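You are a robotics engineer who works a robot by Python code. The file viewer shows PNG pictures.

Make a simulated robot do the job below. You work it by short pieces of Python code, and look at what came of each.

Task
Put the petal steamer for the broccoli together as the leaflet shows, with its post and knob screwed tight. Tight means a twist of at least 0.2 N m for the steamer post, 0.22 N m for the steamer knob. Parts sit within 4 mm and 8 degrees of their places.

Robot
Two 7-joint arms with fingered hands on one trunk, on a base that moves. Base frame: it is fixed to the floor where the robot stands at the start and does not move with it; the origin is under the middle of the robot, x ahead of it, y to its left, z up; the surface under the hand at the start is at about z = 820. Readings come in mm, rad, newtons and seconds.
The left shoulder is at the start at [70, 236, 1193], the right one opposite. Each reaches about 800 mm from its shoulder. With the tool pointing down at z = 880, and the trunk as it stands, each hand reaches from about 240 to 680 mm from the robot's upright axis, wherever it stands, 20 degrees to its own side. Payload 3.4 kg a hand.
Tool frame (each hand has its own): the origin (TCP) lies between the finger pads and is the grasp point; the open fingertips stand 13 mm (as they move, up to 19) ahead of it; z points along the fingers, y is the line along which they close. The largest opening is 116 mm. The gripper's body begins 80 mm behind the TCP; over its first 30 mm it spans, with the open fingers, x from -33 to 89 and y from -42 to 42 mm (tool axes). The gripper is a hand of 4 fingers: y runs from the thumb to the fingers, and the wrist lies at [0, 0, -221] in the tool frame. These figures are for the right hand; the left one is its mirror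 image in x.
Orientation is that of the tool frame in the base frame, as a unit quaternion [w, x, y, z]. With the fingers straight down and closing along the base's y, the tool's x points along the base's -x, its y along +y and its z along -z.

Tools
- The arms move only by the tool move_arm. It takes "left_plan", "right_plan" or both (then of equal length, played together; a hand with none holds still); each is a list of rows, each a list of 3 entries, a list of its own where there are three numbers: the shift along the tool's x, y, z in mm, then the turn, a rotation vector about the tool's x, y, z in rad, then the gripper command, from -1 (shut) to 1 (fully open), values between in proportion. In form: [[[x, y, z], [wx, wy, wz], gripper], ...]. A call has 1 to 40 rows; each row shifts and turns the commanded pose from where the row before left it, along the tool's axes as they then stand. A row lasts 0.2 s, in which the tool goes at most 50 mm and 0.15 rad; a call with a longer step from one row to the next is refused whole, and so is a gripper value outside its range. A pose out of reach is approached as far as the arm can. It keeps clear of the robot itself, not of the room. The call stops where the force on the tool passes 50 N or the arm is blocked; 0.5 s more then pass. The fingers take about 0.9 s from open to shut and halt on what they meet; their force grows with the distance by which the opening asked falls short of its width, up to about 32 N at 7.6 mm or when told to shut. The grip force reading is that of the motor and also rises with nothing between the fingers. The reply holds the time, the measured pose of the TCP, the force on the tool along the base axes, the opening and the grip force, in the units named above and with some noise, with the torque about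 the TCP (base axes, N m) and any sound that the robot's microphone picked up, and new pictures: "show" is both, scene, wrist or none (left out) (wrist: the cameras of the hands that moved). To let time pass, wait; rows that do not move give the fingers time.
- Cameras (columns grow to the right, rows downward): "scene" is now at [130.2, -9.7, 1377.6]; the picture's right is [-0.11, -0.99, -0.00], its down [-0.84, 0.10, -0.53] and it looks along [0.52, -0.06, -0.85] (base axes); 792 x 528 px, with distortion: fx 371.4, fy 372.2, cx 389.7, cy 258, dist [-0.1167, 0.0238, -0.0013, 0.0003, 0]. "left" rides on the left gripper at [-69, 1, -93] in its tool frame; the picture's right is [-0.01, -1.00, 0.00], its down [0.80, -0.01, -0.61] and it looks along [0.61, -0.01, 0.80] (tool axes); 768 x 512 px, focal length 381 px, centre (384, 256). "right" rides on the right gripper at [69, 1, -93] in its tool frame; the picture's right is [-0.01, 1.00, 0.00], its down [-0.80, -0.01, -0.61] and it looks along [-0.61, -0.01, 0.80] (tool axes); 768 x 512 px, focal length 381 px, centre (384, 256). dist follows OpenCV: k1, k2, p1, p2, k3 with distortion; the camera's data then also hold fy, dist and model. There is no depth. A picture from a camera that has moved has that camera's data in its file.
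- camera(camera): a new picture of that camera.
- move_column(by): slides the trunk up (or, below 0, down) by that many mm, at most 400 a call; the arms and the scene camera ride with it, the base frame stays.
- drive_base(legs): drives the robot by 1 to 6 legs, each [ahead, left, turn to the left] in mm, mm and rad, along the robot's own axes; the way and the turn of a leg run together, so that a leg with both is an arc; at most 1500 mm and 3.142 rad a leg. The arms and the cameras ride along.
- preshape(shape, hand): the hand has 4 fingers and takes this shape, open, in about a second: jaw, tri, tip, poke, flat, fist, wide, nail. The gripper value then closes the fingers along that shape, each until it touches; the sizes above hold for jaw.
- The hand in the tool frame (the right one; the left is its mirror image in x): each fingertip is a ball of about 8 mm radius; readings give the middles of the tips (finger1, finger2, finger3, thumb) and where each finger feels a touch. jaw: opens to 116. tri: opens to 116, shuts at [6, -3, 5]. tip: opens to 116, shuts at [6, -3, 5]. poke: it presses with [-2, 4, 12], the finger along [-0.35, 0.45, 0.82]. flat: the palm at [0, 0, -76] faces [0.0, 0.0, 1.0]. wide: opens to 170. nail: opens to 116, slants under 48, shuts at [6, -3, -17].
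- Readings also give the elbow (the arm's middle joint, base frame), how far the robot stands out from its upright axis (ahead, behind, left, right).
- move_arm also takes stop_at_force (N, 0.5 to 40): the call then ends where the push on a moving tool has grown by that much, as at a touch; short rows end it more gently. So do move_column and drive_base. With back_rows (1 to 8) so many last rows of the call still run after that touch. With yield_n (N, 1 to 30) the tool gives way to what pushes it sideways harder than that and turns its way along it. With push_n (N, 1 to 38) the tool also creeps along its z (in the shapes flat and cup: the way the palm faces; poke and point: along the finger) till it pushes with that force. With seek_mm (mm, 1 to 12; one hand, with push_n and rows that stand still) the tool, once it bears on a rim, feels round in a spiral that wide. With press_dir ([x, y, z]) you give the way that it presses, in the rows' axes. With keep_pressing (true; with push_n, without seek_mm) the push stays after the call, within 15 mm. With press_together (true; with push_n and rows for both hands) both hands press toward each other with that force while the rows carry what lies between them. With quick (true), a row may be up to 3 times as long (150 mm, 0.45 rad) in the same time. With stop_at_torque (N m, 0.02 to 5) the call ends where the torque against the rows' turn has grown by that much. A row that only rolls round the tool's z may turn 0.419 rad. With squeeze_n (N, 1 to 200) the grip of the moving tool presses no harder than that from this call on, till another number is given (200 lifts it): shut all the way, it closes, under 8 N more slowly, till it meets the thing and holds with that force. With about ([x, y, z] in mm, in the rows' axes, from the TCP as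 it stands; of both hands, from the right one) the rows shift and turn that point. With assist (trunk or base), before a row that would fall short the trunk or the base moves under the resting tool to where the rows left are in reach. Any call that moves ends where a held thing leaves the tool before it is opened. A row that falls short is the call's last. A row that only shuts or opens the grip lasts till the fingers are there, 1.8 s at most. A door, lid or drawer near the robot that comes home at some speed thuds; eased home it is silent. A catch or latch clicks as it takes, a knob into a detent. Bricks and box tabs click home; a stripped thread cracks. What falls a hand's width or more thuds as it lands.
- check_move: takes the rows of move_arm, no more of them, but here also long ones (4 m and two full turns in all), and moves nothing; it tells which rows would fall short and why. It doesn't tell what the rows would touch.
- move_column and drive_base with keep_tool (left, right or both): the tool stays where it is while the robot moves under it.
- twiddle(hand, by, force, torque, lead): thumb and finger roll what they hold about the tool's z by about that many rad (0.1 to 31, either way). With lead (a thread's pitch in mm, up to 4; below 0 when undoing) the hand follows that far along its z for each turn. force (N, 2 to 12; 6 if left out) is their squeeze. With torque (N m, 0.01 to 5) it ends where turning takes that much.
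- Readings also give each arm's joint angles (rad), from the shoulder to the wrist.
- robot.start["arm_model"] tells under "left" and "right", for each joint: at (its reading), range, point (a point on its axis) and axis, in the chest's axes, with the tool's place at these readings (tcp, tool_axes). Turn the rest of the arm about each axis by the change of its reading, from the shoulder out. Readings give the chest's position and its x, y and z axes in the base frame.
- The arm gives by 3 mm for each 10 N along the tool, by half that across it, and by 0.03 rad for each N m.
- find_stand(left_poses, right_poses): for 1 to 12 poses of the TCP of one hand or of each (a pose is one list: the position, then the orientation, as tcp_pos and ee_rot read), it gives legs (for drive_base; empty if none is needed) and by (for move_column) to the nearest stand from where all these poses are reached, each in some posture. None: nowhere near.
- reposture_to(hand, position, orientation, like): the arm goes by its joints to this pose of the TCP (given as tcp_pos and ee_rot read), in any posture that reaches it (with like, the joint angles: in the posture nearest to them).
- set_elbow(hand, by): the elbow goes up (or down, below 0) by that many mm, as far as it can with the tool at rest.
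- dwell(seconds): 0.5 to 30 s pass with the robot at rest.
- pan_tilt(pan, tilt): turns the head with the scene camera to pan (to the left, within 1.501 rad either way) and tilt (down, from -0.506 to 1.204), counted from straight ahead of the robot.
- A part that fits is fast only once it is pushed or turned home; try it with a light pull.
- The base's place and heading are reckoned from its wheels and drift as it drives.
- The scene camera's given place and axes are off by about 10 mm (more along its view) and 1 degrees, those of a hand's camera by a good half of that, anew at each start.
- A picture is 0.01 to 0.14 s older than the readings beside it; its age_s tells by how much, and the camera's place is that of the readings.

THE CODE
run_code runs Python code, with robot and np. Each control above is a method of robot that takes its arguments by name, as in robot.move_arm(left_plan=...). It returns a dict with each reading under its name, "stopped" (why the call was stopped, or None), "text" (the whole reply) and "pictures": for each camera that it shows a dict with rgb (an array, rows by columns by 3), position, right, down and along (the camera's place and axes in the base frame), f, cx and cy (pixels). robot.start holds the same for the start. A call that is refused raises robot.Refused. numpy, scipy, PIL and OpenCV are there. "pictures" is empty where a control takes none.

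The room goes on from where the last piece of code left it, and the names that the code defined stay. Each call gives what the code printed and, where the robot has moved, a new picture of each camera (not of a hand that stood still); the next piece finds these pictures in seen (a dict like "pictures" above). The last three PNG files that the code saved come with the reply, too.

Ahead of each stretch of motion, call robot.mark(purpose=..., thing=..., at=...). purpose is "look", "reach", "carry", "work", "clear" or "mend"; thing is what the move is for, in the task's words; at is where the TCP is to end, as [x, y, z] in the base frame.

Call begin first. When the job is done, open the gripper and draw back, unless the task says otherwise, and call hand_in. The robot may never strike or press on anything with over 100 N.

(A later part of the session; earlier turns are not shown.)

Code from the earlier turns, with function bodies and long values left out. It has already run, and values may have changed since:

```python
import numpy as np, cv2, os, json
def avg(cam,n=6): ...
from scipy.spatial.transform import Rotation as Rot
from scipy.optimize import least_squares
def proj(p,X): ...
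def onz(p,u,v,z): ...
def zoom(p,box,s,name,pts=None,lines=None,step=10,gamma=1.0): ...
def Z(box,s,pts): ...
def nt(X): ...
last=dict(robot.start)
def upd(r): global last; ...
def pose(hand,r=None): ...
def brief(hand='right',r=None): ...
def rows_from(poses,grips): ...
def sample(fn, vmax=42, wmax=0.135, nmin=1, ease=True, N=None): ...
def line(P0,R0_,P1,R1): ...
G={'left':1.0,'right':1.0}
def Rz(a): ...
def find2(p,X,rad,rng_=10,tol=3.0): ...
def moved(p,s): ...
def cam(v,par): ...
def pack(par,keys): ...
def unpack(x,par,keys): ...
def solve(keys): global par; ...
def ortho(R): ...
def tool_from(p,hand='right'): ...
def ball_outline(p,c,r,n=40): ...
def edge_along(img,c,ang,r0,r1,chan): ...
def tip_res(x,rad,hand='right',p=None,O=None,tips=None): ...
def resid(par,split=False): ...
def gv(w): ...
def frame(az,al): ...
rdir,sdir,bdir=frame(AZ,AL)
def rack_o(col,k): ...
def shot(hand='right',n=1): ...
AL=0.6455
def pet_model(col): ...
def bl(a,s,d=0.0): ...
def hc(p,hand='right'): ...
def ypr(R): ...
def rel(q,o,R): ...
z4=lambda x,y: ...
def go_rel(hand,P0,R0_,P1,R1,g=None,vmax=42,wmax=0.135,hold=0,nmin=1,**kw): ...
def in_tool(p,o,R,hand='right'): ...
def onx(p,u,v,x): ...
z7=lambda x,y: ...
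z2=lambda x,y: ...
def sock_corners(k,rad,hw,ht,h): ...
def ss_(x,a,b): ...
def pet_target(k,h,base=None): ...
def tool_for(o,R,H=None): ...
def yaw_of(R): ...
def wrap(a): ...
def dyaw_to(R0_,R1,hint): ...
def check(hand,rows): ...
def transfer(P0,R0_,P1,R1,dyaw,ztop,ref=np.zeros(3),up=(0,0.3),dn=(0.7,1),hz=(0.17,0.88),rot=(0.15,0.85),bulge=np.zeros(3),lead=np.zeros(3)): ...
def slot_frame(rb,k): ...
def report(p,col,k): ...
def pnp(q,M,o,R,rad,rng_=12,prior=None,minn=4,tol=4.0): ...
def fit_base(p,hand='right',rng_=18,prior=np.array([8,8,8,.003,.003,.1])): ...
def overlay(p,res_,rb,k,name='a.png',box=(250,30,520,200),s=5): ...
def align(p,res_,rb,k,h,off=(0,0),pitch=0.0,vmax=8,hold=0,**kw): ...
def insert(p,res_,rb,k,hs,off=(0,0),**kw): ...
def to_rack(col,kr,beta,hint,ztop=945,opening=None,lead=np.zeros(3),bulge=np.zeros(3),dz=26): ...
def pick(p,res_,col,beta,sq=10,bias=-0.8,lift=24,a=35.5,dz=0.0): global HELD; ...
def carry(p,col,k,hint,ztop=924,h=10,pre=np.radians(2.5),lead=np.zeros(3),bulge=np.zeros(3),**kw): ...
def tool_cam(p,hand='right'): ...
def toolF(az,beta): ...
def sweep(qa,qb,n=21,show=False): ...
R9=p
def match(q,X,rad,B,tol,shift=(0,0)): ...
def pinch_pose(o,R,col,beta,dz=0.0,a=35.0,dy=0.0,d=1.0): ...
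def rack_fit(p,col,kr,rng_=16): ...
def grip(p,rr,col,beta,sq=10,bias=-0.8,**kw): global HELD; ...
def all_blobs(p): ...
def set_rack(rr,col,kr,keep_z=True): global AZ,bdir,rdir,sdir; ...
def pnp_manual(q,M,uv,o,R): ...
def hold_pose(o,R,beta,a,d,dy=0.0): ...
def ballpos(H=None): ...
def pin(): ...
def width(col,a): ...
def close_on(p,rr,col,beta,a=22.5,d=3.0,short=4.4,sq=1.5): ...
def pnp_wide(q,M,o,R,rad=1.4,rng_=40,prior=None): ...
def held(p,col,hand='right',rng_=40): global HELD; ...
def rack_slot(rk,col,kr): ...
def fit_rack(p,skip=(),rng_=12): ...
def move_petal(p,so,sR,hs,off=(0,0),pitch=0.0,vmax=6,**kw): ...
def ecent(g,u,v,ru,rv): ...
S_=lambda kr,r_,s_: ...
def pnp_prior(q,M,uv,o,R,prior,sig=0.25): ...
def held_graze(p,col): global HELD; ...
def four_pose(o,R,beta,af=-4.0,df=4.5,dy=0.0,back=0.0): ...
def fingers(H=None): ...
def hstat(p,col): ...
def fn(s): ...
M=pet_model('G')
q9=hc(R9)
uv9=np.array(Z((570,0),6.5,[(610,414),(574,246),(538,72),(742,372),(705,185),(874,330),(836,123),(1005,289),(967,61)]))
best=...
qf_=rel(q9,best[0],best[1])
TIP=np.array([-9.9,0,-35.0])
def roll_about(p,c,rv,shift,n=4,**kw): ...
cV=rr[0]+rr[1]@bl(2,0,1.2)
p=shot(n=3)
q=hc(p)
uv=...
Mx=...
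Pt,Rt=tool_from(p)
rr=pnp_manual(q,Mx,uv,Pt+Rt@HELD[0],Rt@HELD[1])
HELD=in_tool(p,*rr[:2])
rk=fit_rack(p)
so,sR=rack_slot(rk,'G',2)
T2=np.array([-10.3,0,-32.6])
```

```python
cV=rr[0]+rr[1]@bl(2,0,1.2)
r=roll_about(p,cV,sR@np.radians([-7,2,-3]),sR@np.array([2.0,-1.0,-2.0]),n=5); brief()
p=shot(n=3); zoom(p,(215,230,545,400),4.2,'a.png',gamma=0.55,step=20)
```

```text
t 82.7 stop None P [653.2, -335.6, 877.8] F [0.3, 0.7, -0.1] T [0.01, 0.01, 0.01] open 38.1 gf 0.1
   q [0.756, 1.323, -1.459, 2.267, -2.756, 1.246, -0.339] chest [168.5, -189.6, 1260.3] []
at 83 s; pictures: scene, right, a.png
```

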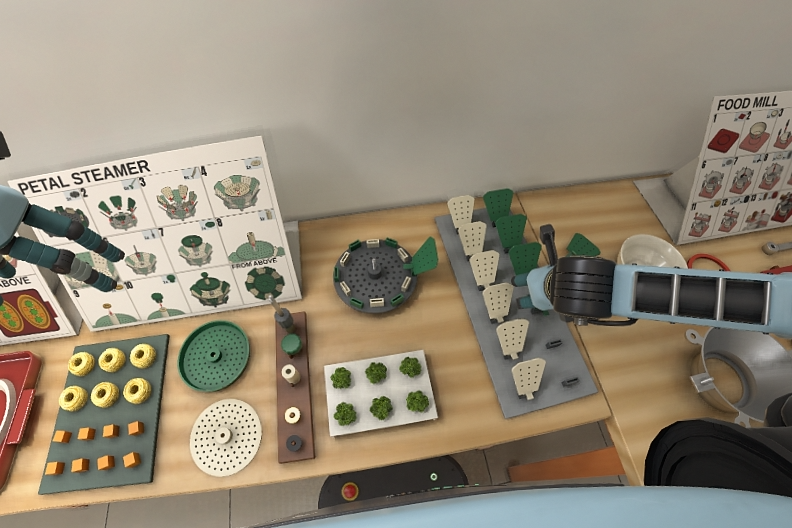

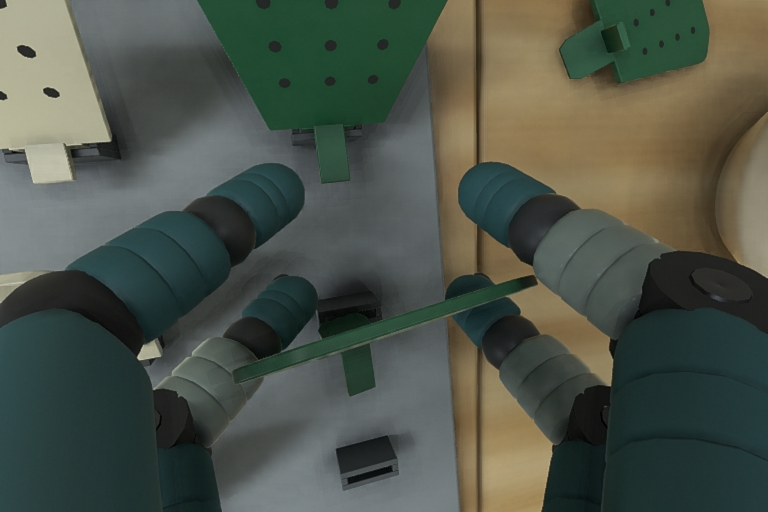

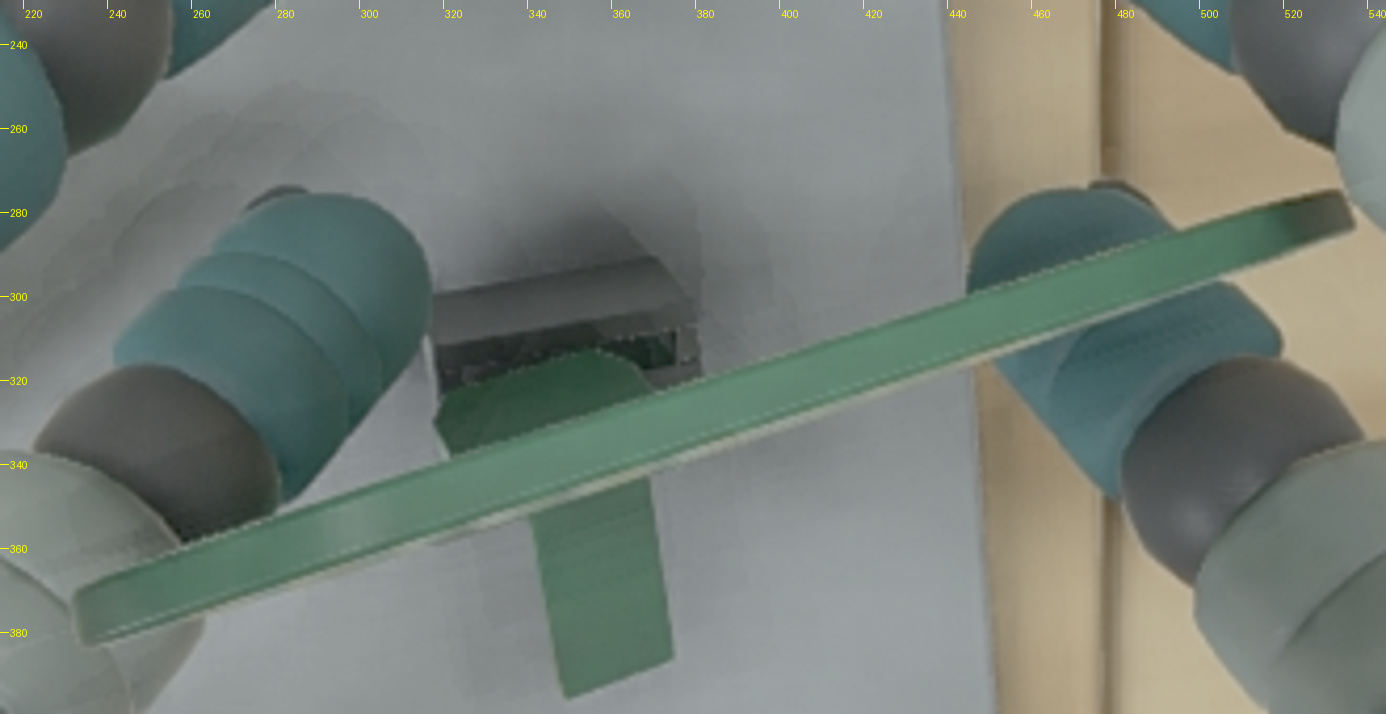

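```python
q=hc(p)
uv=np.array(Z((215,230),4.2,[(674,657),(566,699),(85,645),(1355,228),(73,595),(1338,190),(435,425),(470,383),(590,351),(632,366)]))
Mx=np.array([[-28.1,-4.8,-13.5],[-28.1,4.8,-13.5],bl(38.5,32),bl(38.5,-32),bl(38.5,32,2.4),bl(38.5,-32,2.4),[-9.1,8.85,-28.6],[-9.3,6.7,-32.6],[-9.3,-6.7,-32.6],[-9.1,-8.85,-28.6]])
Pt,Rt=tool_from(p); rr=pnp_manual(q,Mx,uv,Pt+Rt@HELD[0],Rt@HELD[1]); HELD=in_tool(p,*rr[:2])
rk=fit_rack(p); so,sR=rack_slot(rk,'G',2)
print(rr[3],fingers(),'real tip-slot',sR.T@(rr[0]+rr[1]@T2-so),ypr(sR.T@rr[1]),rk[2:])
print('corners',[sR.T@(rr[0]+rr[1]@c-so) for c in Mx[7:9]])
print([sR.T@(onz(q,*u,so[2])-so) for u in uv[7:9]], 'COM',sR.T@(rr[0]+rr[1]@np.array([7.2,0,9])-so))
for i,t in enumerate(np.array(last['right_fingertips'])):
    for nm,X in (('tip',t),('dip',t+[0,np.sign(t[1])*7,-17]),('pip',t+[0,np.sign(t[1])*20,-42])):
        x=HELD[1].T@(X-HELD[0]); print(i,nm,np.round([x[0]*np.sin(AL)+x[2]*np.cos(AL),x[1],x[0]*np.cos(AL)-x[2]*np.sin(AL)],1),end=' ')
    print()
```

```text
1.360445491359869 [[24.4, -8.7, 34.1], [-5.7, -9.3, 10.9]] real tip-slot [-1.18  4.2  -0.65] [  3.08 -10.66   6.35] (8, np.float64(0.05770467968987475))
corners [array([-0.7 , 10.9 ,  0.27]), array([ 0.29, -2.39, -1.19])]
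[array([-0.04,  9.2 ,  0.02]), array([ 0.83, -1.6 , -0.01])] COM [ 8.6   0.12 43.22]
0 tip [ 31.8 -32.9  25.4] 0 dip [ 43.  -32.7  10.9] 0 pip [ 60.2 -34.9 -11.4] 
1 tip [  0.4 -34.4   2.6] 1 dip [ 11.7 -34.2 -12. ] 1 pip [ 28.9 -36.4 -34.2] 
2 tip [-12.3  16.4  18.9] 2 dip [-4.5 29.5  8.5] 2 pip [ 6.2 51.2 -5.9] 
3 tip [16.8 15.6 41.5] 3 dip [24.5 28.7 31.2] 3 pip [35.2 50.4 16.8]
at 83 s; pictures: none, as the robot has not moved
```

```python
P0,R0_=tool_from(p); P1,R1=four_pose(rr[0],rr[1],0.27,af=-5.5,df=8.0)
ref=np.array([-19,-29.5,0.0]); f=line(P0+R0_@ref,R0_,P1+R1@ref,R1)
def fn(s): X,R=f(s); return X-R@ref,R
ps=sample(fn,vmax=5,wmax=0.05); rows=rows_from(ps,[G['right']]*len(ps)); t=check('right',rows); print(len(rows),t[:200])
for P_,R_ in ps[::2]:
    out=[]
    for X in ([-19,-27.3,5],[-19,-34,-12],[-19,27.3,5],[19,33.5,-12],[19,46,-37]):
        x=rr[1].T@(P_+R_@np.array(X)-rr[0]); out.append(np.round([x[0]*np.sin(AL)+x[2]*np.cos(AL),x[1],x[0]*np.cos(AL)-x[2]*np.sin(AL)]).tolist())
    print(out)
if 'fall short' not in t:
    r=upd(robot.move_arm(right_plan=rows)); brief(); print(r['right_fingertips'])
    p=shot(n=3); zoom(p,(215,230,545,400),4.2,'a.png',gamma=0.55,step=20)
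```

```text
10 every row is in reach
right fingertips at the last pose, as now bent (base frame): [[677.0, -346.0, 882.0], [647.0, -361.0, 864.0], [620.0, -313.0, 870.0], [650.0, -299.0, 886.0]]
[[-13.0, 16.0, 19.0], [-5.0, 29.0, 9.0], [1.0, -34.0, 3.0], [42.0, -33.0, 12.0], [59.0, -35.0, -10.0]]
[[-11.0, 18.0, 17.0], [-3.0, 30.0, 6.0], [0.0, -34.0, 3.0], [41.0, -34.0, 12.0], [58.0, -37.0, -10.0]]
[[-10.0, 20.0, 15.0], [-1.0, 31.0, 3.0], [-1.0, -33.0, 5.0], [40.0, -34.0, 14.0], [56.0, -40.0, -8.0]]
[[-8.0, 23.0, 12.0], [1.0, 32.0, -0.0], [-3.0, -31.0, 6.0], [38.0, -34.0, 15.0], [54.0, -43.0, -6.0]]
[[-7.0, 25.0, 10.0], [3.0, 33.0, -3.0], [-4.0, -29.0, 7.0], [36.0, -34.0, 16.0], [52.0, -45.0, -4.0]]
[[-6.0, 27.0, 8.0], [5.0, 34.0, -5.0], [-6.0, -27.0, 8.0], [35.0, -34.0, 18.0], [50.0, -46.0, -2.0]]
t 85.3 stop None P [646.8, -329.6, 881.4] F [0.1, 0.5, 0.1] T [-0.03, -0.03, 0.0] open 38.1 gf 0.0
   q [0.75, 1.555, -1.435, 2.22, -2.381, 0.649, -0.648] chest [168.4, -190.0, 1260.3] []
[[19.2, 26.7, 3.9], [-19.6, 27.1, 5.3], [-18.9, -27.7, 4.5], [17.9, -26.5, 5.2]]
at 85 s; pictures: scene, right, a.png
```

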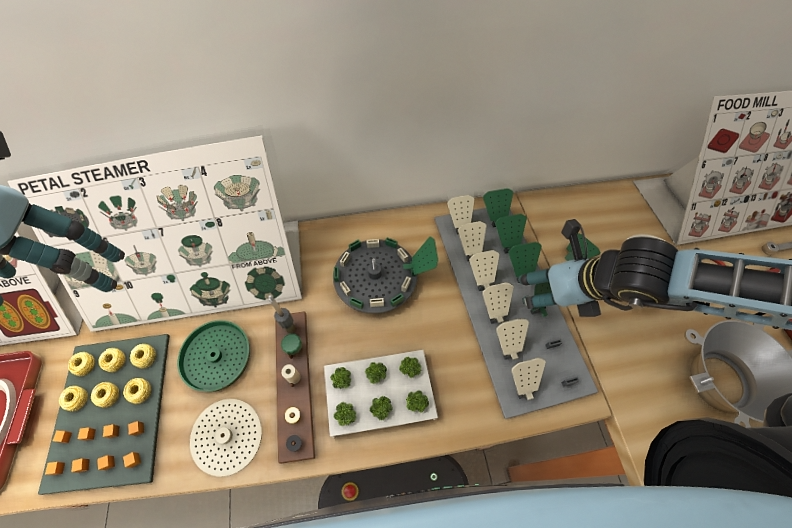

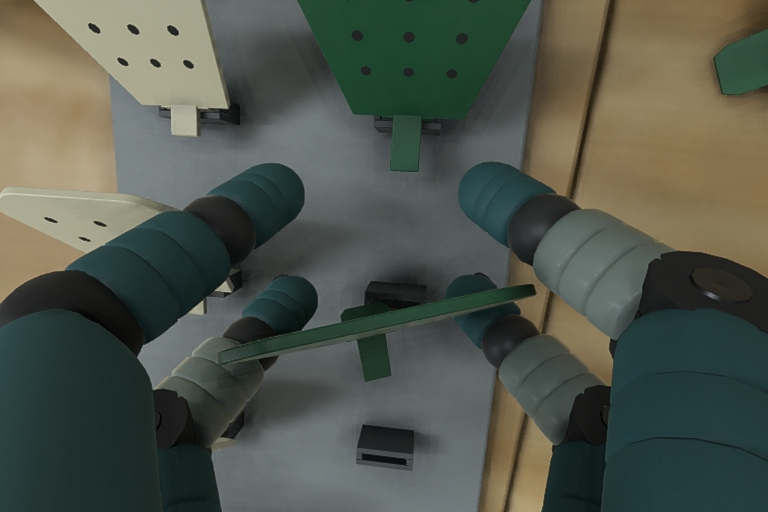

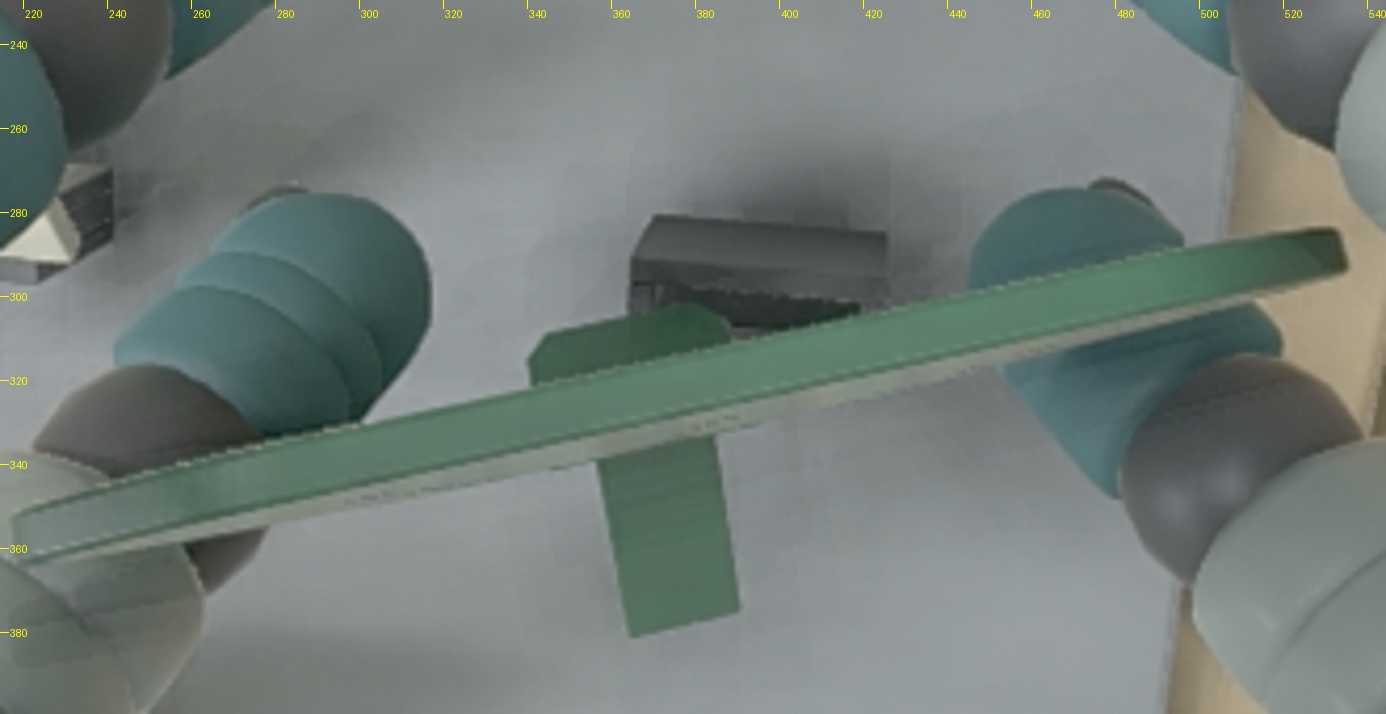

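```python
def fit_edge(p,pts,box=(215,230),s=4.2):
    global HELD
    q=hc(p); uv=np.array(Z(box,s,pts)); w=np.array([1,1,.4,.4,.4,.4,1,1,1,1.])
    Pt,Rt=tool_from(p); o,R=Pt+Rt@HELD[0],Rt@HELD[1]
    f=lambda x:((proj(q,o+x[:3]+Mx@(Rot.from_rotvec(x[3:]).as_matrix()@R).T)-uv)*w[:,None]).ravel()
    s_=least_squares(f,np.zeros(6),x_scale=[1,1,1,.02,.02,.02]); rr=(o+s_.x[:3],Rot.from_rotvec(s_.x[3:]).as_matrix()@R); HELD=in_tool(p,*rr)
    rk=fit_rack(p); so,sR=rack_slot(rk,'G',2)
    print(np.std(s_.fun).round(2),fingers(),'real tip-slot',sR.T@(rr[0]+rr[1]@T2-so),ypr(sR.T@rr[1]),rk[2:]); print((s_.fun.reshape(-1,2)/w[:,None]).round(1).tolist()); return rr,so,sR
rr,so,sR=fit_edge(p,[(741,608),(629,639),(22,565),(1348,268),(14,516),(1336,227),(528,362),(548,335),(688,303),(729,320)])
```

```text
0.47 [[24.0, -6.5, 33.4], [-5.4, -4.3, 9.5]] real tip-slot [-2.68 12.21  1.5 ] [  9.1  -13.85  16.07] (15, np.float64(0.06267677470212132))
[[-0.1, 0.1], [0.3, -1.0], [-0.5, 0.6], [0.8, 0.7], [-0.2, -0.7], [0.2, -0.7], [0.0, 0.1], [-0.1, 0.2], [1.0, 0.5], [-1.2, 0.1]]
at 85 s; pictures: none, as the robot has not moved
```

```python
TIP=T2.copy()   # from here on heights are those of the real tab tip; seated = -15.6
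def move_petal(p,so,sR,hs,off=(0,0),pitch=0.0,vmax=6,wmax=0.06,dry=False,**kw):
    Rp=sR@Rot.from_rotvec([0,pitch,0]).as_matrix(); P0,R0_=tool_from(p); ref=HELD[0]+HELD[1]@TIP
    T=[tool_for(so+sR@np.array([off[0],off[1],h])-Rp@TIP,Rp) for h in hs]
    f=line(P0+R0_@ref,R0_,T[0][0]+T[0][1]@ref,T[0][1])
    def fn(s): X,R=f(s); return X-R@ref,R
    ps=sample(fn,vmax=vmax,wmax=wmax)+T[1:]; rows=rows_from(ps,[G['right']]*len(ps))
    t=check('right',rows)
    if 'fall short' in t: raise RuntimeError(t)
    return upd(robot.move_arm(right_plan=rows,**kw))
r=move_petal(p,so,sR,[2.5],pitch=np.radians(-5)); brief()
p=shot(n=3); zoom(p,(215,230,545,400),4.2,'a.png',gamma=0.55,step=20)
```

```text
t 87.4 stop None P [655.3, -335.9, 877.8] F [-0.1, -0.8, -1.0] T [0.02, 0.0, 0.03] open 38.1 gf 0.0
   q [0.803, 1.307, -1.393, 2.199, -2.484, 1.25, -0.435] chest [168.5, -189.8, 1260.3] []
at 87 s; pictures: scene, right, a.png
```

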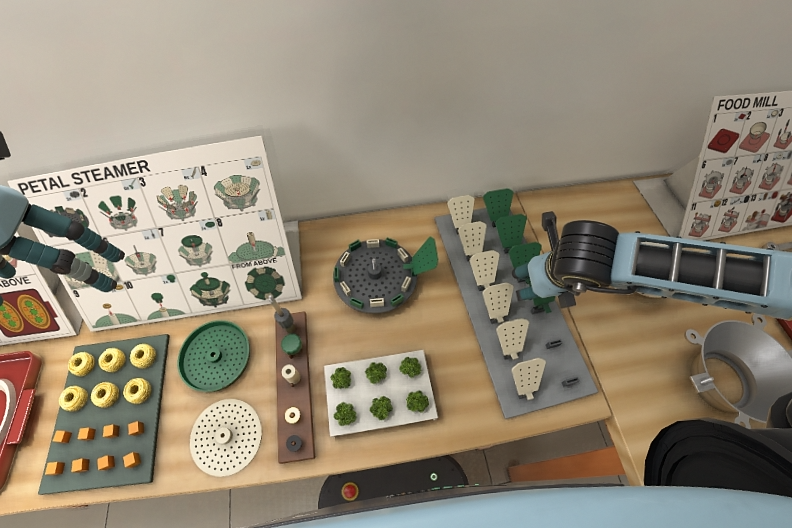

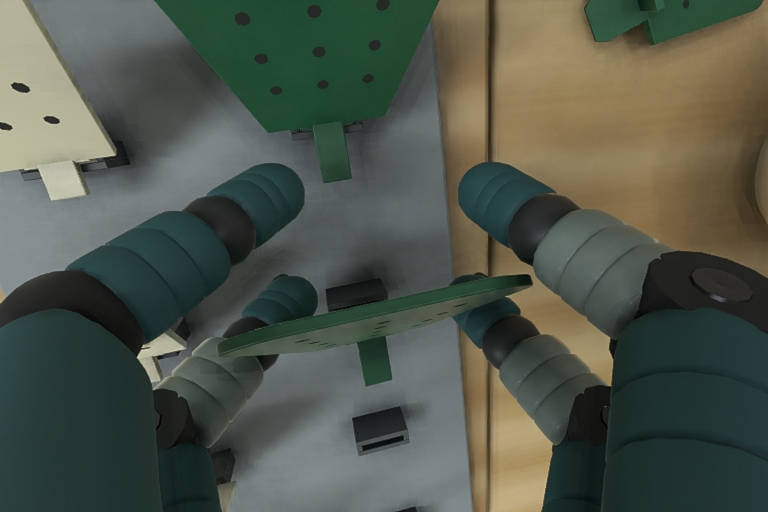

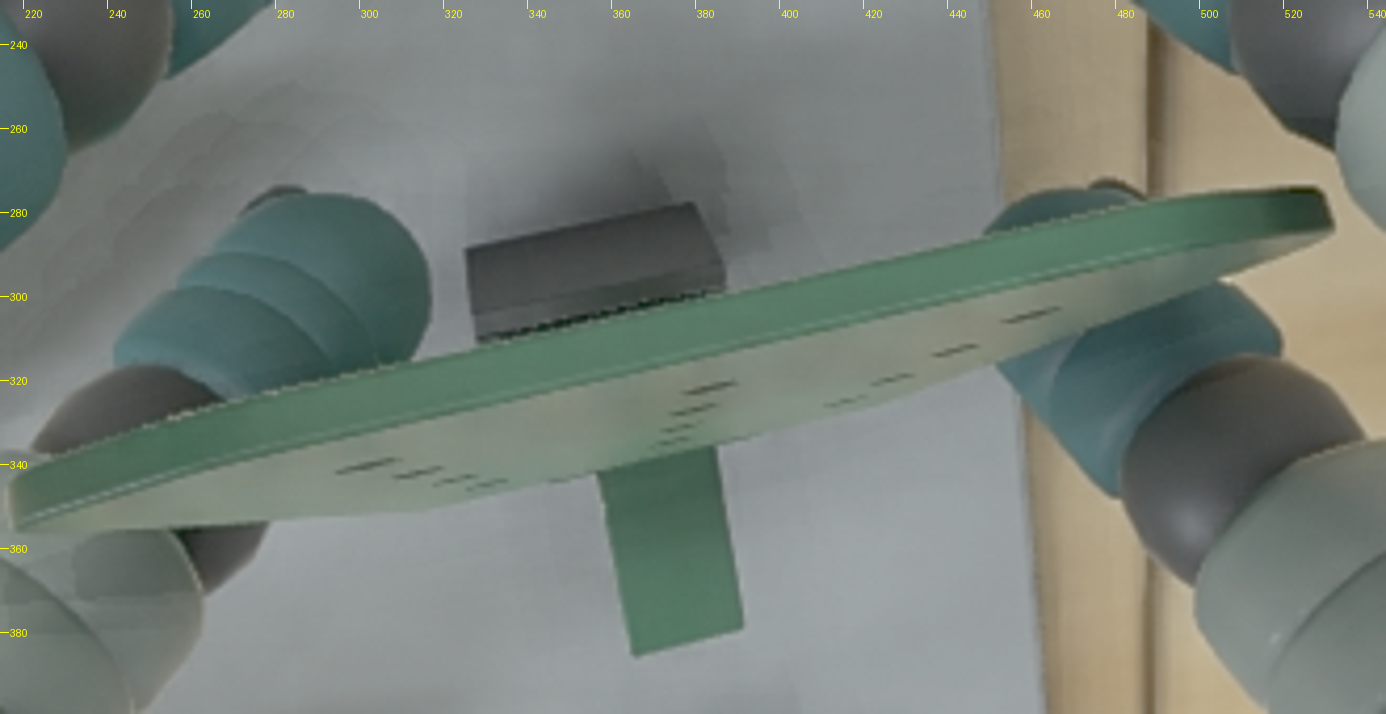

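```python
def fit_graze(p,dots_,toe,box=(215,230),s=4.2):
    global HELD
    q=hc(p); uv=np.array(Z(box,s,dots_+toe)); MM=np.r_[M,[[-28.1,-4.8,-13.5],[-28.1,4.8,-13.5],[-10.1,-4.8,-13.5],[-10.1,4.8,-13.5]]]
    Pt,Rt=tool_from(p); rr=pnp_manual(q,MM,uv,Pt+Rt@HELD[0],Rt@HELD[1]); HELD=in_tool(p,*rr[:2])
    rk=fit_rack(p); so,sR=rack_slot(rk,'G',2)
    print(round(rr[3],2),fingers(),'tip-slot',sR.T@(rr[0]+rr[1]@TIP-so),ypr(sR.T@rr[1]),rk[2:]); return rr,so,sR
rr,so,sR=fit_graze(p,[(843,403),(675,443),(486,486),(893,380),(681,428),(454,480),(955,351),(694,410),(417,473),(1029,315),(710,388),(368,466)],[(745,628),(635,657),(717,446),(597,472)])
L=[]
for hw,ht in ((11.9,3.9),(9.4,1.5)): c=so+sock_corners(0,0,hw,ht,0)@sR.T; L.append(proj(hc(p),np.r_[c,c[:1]]))
c=rr[0]+np.array([[-9.3,-6.7,-32.6],[-9.3,6.7,-32.6],[-11.3,6.7,-32.6],[-11.3,-6.7,-32.6],[-9.3,-6.7,-32.6]])@rr[1].T; L.append(proj(hc(p),c))
zoom(p,(300,260,420,350),8,'a.png',gamma=0.55,step=20,lines=L)
```

```text
0.39 [[25.2, -6.8, 32.3], [-5.4, -4.5, 9.9]] tip-slot [-1.38 -0.78  3.04] [ 0.16 -1.9   0.75] (10, np.float64(0.04356239271396437))
at 87 s; pictures: a.png
```

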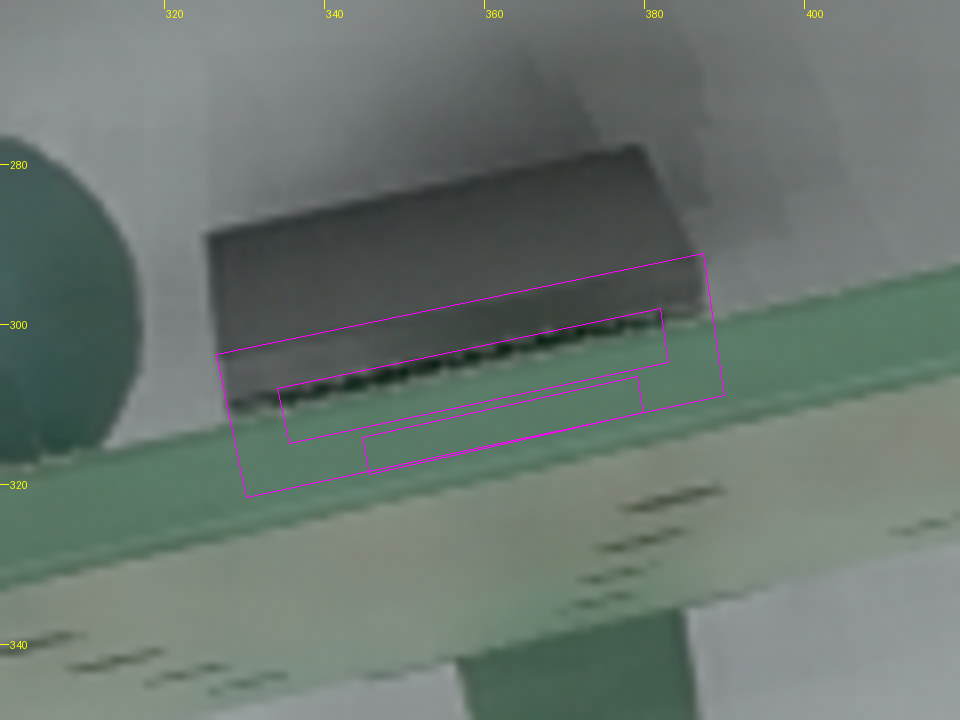

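```python
r=move_petal(p,so,sR,[1.5,0,-1.5,-3.5,-6,-9],off=(-0.15,0),pitch=np.radians(-1.9),vmax=3); brief()
p=shot(n=3); zoom(p,(215,230,545,400),4.2,'a.png',gamma=0.55,step=20)
```

```text
t 89.2 stop None P [657.3, -333.1, 868.4] F [-0.2, -0.5, 0.2] T [-0.01, -0.03, -0.02] open 38.1 gf 0.1
   q [0.787, 1.276, -1.405, 2.169, -2.513, 1.25, -0.424] chest [168.6, -189.7, 1260.3] []
at 89 s; pictures: scene, right, a.png
```

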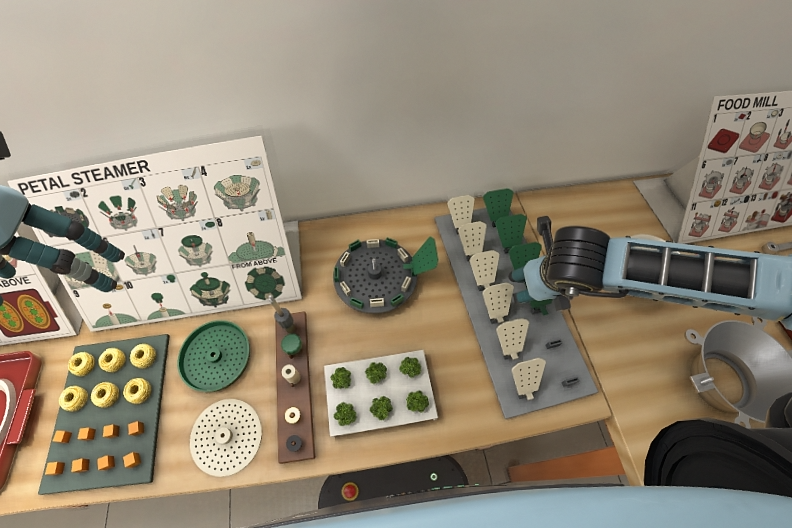

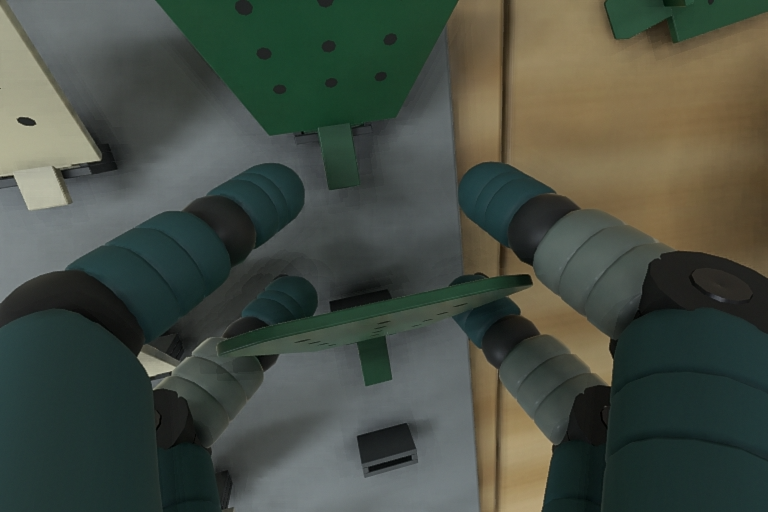

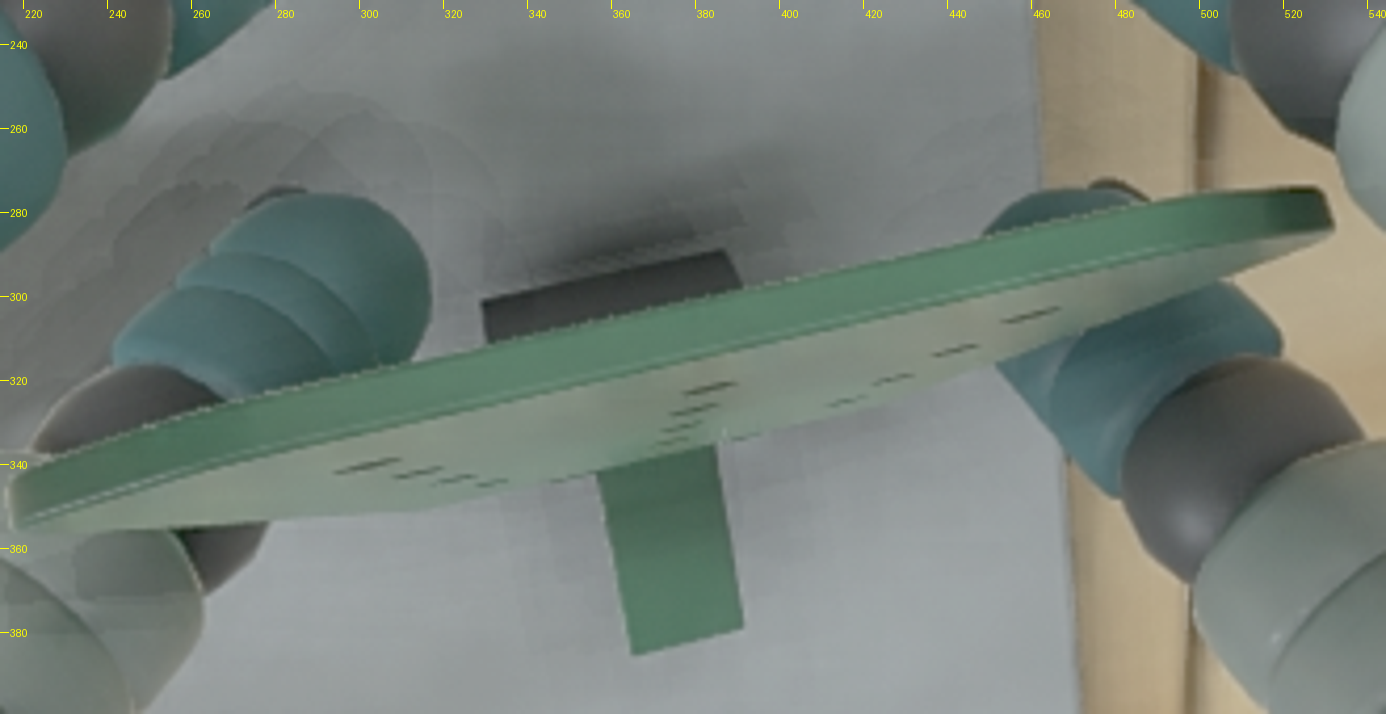

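```python
P0,R0_=tool_from(p); rk=fit_rack(p); so,sR=rack_slot(rk,'G',2); oS=so+sR@np.array([9.9,0,17])
P1,R1=four_pose(oS,sR,np.radians(26),af=-2,df=7.5)
Pm=P0+[0,0,-6.5]+1.2*rdir
ps=[(P0,R0_),((P0+Pm)/2,R0_),(Pm,R0_),(Pm,R0_),(Pm,R0_)]+sample(line(Pm,R0_,P1,R1),vmax=5,wmax=0.07)[1:]
g0=G['right']; G['right']=gv(48); rows=rows_from(ps,[g0,g0]+[G['right']]*len(ps)); t=check('right',rows); print(len(rows),t[:100])
if 'fall short' not in t:
    r=upd(robot.move_arm(right_plan=rows)); brief(); print(r['right_fingertips'])
    p=shot(n=3); HELD=in_tool(p,oS,sR); rr=hstat(p,'G'); rk=fit_rack(p); so,sR=rack_slot(rk,'G',2); print('tip-slot',sR.T@(rr[0]+rr[1]@TIP-so))
```

```text
9 every row is in reach
right fingertips at the last pose, as now bent (base frame): [[682.0, -347.0, 
t 91.8 stop None P [653.9, -330.8, 866.9] F [-0.2, -0.2, -0.2] T [-0.02, 0.02, -0.04] open 47.4 gf 0.0
   q [0.714, 1.457, -1.417, 2.208, -2.571, 0.822, -0.463] chest [168.5, -189.9, 1260.3] []
[[19.3, 31.7, 3.4], [-19.0, 31.7, 5.5], [-19.1, -32.3, 4.8], [17.8, -32.5, 4.8]]
petal ypr [25.34 -0.22  0.73] 11 0.03 | near,far balls (a,s,d) [[31.7, -0.4, 25.3], [-2.2, -0.3, 8.1]] | rot [-0.73 26.11  0.31]
tip-slot [ -0.44   0.49 -15.35]
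at 92 s; pictures: scene, right
```

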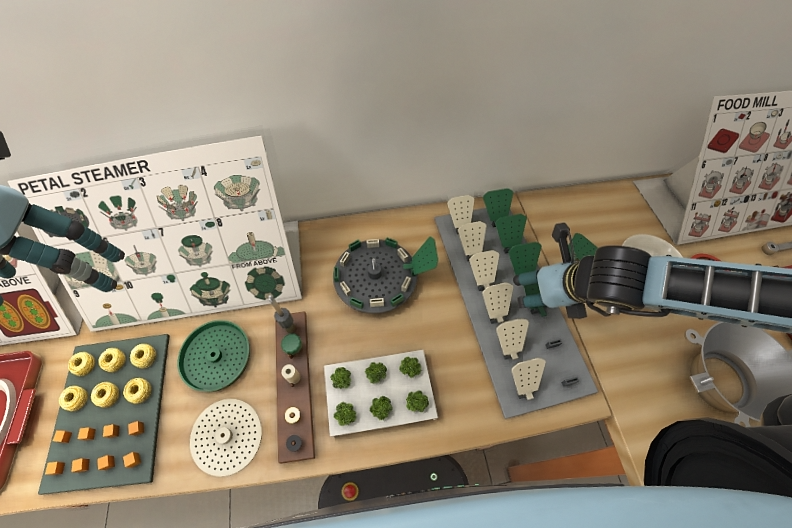

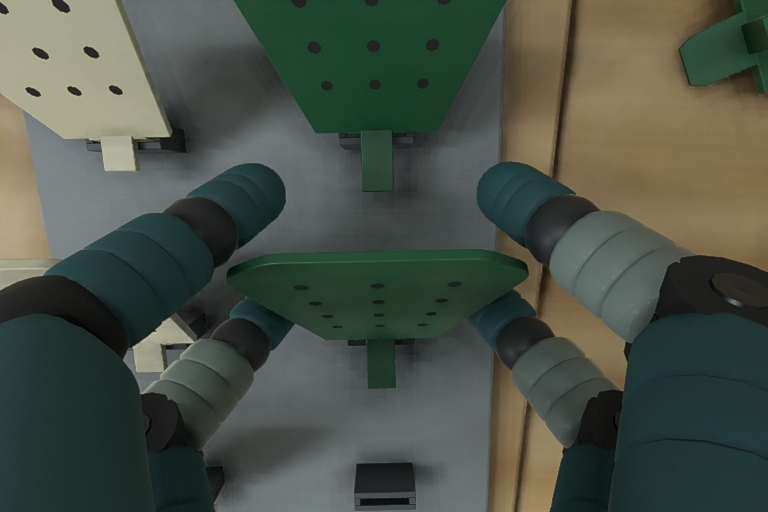

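```python
G['right']=gv(42.7)
r=upd(robot.move_arm(right_plan=[[[0,0,0],[0,0,0],G['right']]]*2,squeeze_n=1.0)); brief(); print(r['right_fingertips'])
p=shot(n=3); rr=hstat(p,'G')
```

```text
t 92.6 stop None P [654.1, -330.9, 867.1] F [0.0, 0.3, -0.3] T [0.02, 0.0, -0.02] open 42.5 gf 0.0
   q [0.716, 1.457, -1.417, 2.206, -2.567, 0.82, -0.466] chest [168.4, -189.9, 1260.3] ['right_touch: [-, [-18.5, 25.7, -0.7], [-18.4, -24.5, -1.8], -]']
[[19.2, 30.2, 4.9], [-19.4, 29.7, 4.8], [-19.8, -30.6, 5.9], [18.0, -28.8, 5.3]]
petal ypr [25.28 -0.52  1.38] 11 0.06 | near,far balls (a,s,d) [[32.1, 0.4, 25.5], [-1.7, 0.2, 8.2]] | rot [-1.33 25.81  0.02]
at 93 s; pictures: scene, right
```

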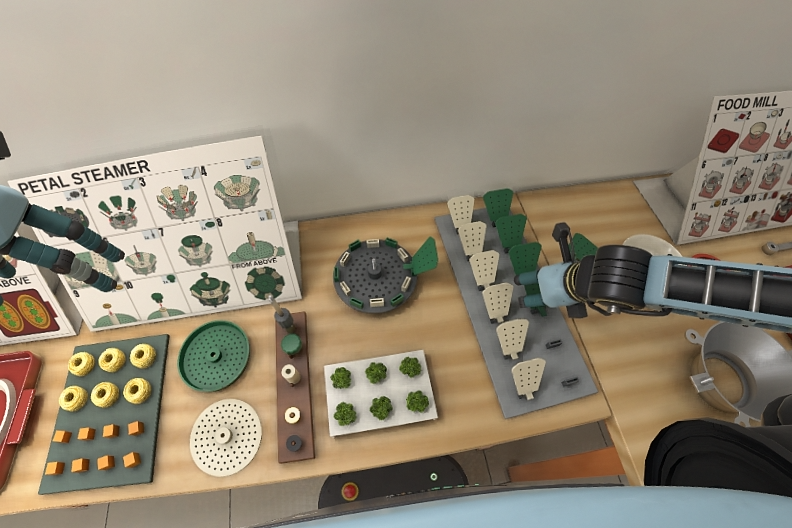

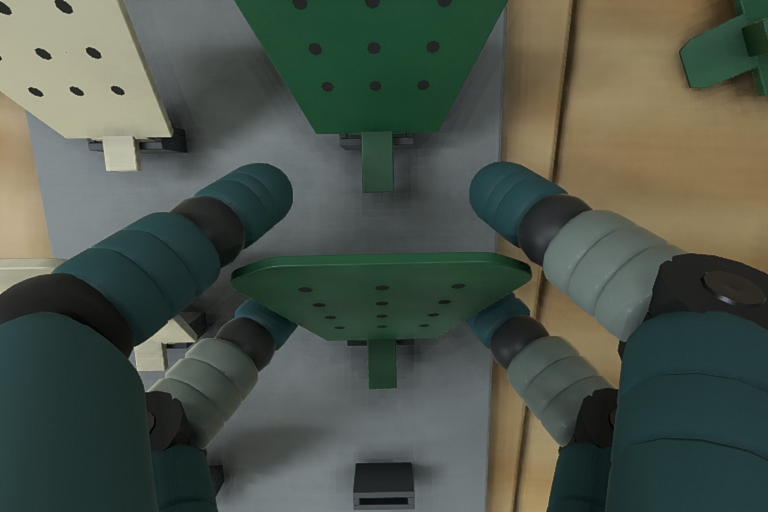

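```python
P0,R0_=tool_from(p)
robot.mark(purpose="carry",thing="green petal",at=(P0+[0,0,20]).round(1).tolist())
r=go_rel('right',P0,R0_,P0+[0,0,20],R0_,vmax=6); brief(); print(r['right_fingertips'])
p=shot(n=3); rr=hstat(p,'G'); rk=fit_rack(p); so,sR=rack_slot(rk,'G',2); print('tip-slot',sR.T@(rr[0]+rr[1]@TIP-so))
```

```text
t 94.0 stop None P [654.3, -330.8, 885.4] F [-1.0, 0.2, 0.1] T [-0.01, 0.01, 0.05] open 42.7 gf 0.1
   q [0.737, 1.503, -1.393, 2.255, -2.513, 0.841, -0.496] chest [168.4, -189.9, 1260.3] ['right_touch: [-, [-18.2, 23.2, -2.0], [-17.7, -24.3, -3.6], -]']
[[19.2, 30.2, 4.9], [-19.4, 29.7, 4.8], [-18.9, -29.8, 4.1], [18.0, -28.8, 5.3]]
petal ypr [25.44 -1.22  1.64] 12 0.04 | near,far balls (a,s,d) [[31.3, 0.3, 26.6], [-2.3, -0.0, 8.8]] | rot [-1.7  25.16 -0.03]
tip-slot [-1.06 -0.64  3.61]
at 94 s; pictures: scene, right
```

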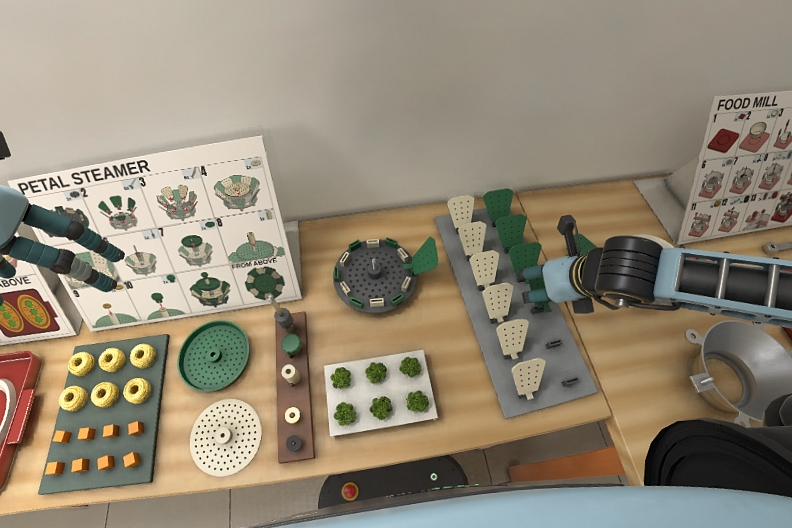

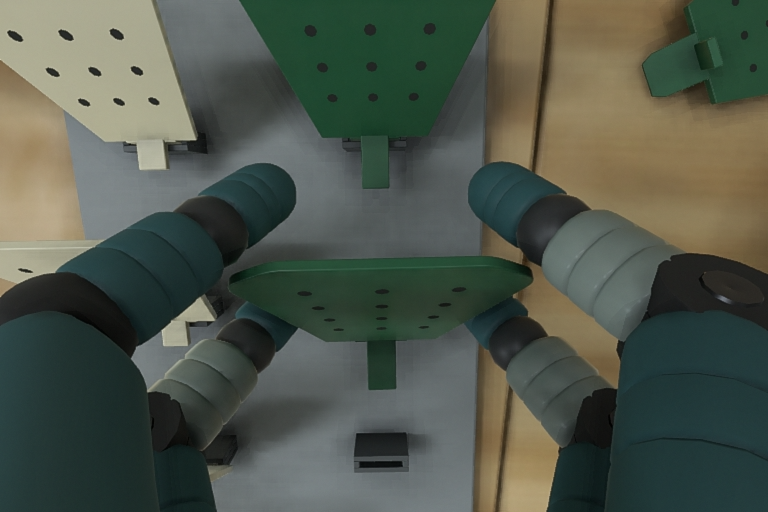

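```python
import inspect
from PIL import Image
p=shot(n=2); rr=hstat(p,'G')
s=avg('scene',2)
Image.fromarray(np.clip(s['rgb'],0,255).astype(np.uint8)).resize((1584,1056),Image.LANCZOS).save('s.png')
Image.fromarray(np.clip(p['rgb'],0,255).astype(np.uint8)).resize((1536,1024),Image.LANCZOS).save('r.png')
print(last['text'])
```

```text
petal ypr [25.44 -1.22  1.64] 12 0.04 | near,far balls (a,s,d) [[31.3, 0.3, 26.6], [-2.3, -0.0, 8.8]] | rot [-1.7  25.17 -0.03]
t: 94.0
left_tcp_pos: [382.4, 246.5, 1141.3]
left_ee_rot: [0.0, -0.195, 0.981, -0.001]
left_contact_force: [0.1, 0.8, 0.1]
left_ft_torque: [-0.03, 0.0, 0.0]
left_opening: 115.8
left_grasp_force: 0.0
left_shape: jaw
left_fingertips: [[-19.4, 66.3, 5.0], [19.5, 65.8, 4.9], [18.6, -65.7, 5.7], [-19.3, -65.7, 5.3]]
left_joint angles: [1.784, 1.426, -1.447, 2.157, -1.354, 1.831, -0.81]
left_elbow: [98.8, 323.3, 1279.7]
right_tcp_pos: [654.3, -330.8, 885.4]
right_ee_rot: [-0.049, 0.951, 0.211, 0.222]
right_contact_force: [-1.0, 0.2, 0.1]
right_ft_torque: [-0.01, 0.01, 0.05]
right_opening: 42.7
right_grasp_force: 0.1
right_shape: tip
right_fingertips: [[19.2, 30.2, 4.9], [-19.4, 29.7, 4.8], [-18.9, -29.8, 4.1], [18.0, -28.8, 5.3]]
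right_touch: [-, [-18.2, 23.2, -2.0], [-17.7, -24.3, -3.6], -]
right_joint angles: [0.737, 1.503, -1.393, 2.255, -2.513, 0.841, -0.496]
right_elbow: [455.2, -619.1, 1232.6]
right joints allow a turn about the tool's z of: [3.491, -2.443]
trunk travel left (down, up): [-768.0, 172.0]
robot x, y, heading: [168.5, -193.4, 0.394]
stands out: [463.0, 263.0, 568.0, 572.0]
chest position: [168.4, -189.9, 1260.3]
chest axes: [[0.9245, 0.3813, -0.0017], [-0.3813, 0.9245, 0.0], [0.0015, 0.0006, 1.0]]
head pan, tilt: [-0.152, 0.998]
at 94 s; pictures: s.png, r.png
```

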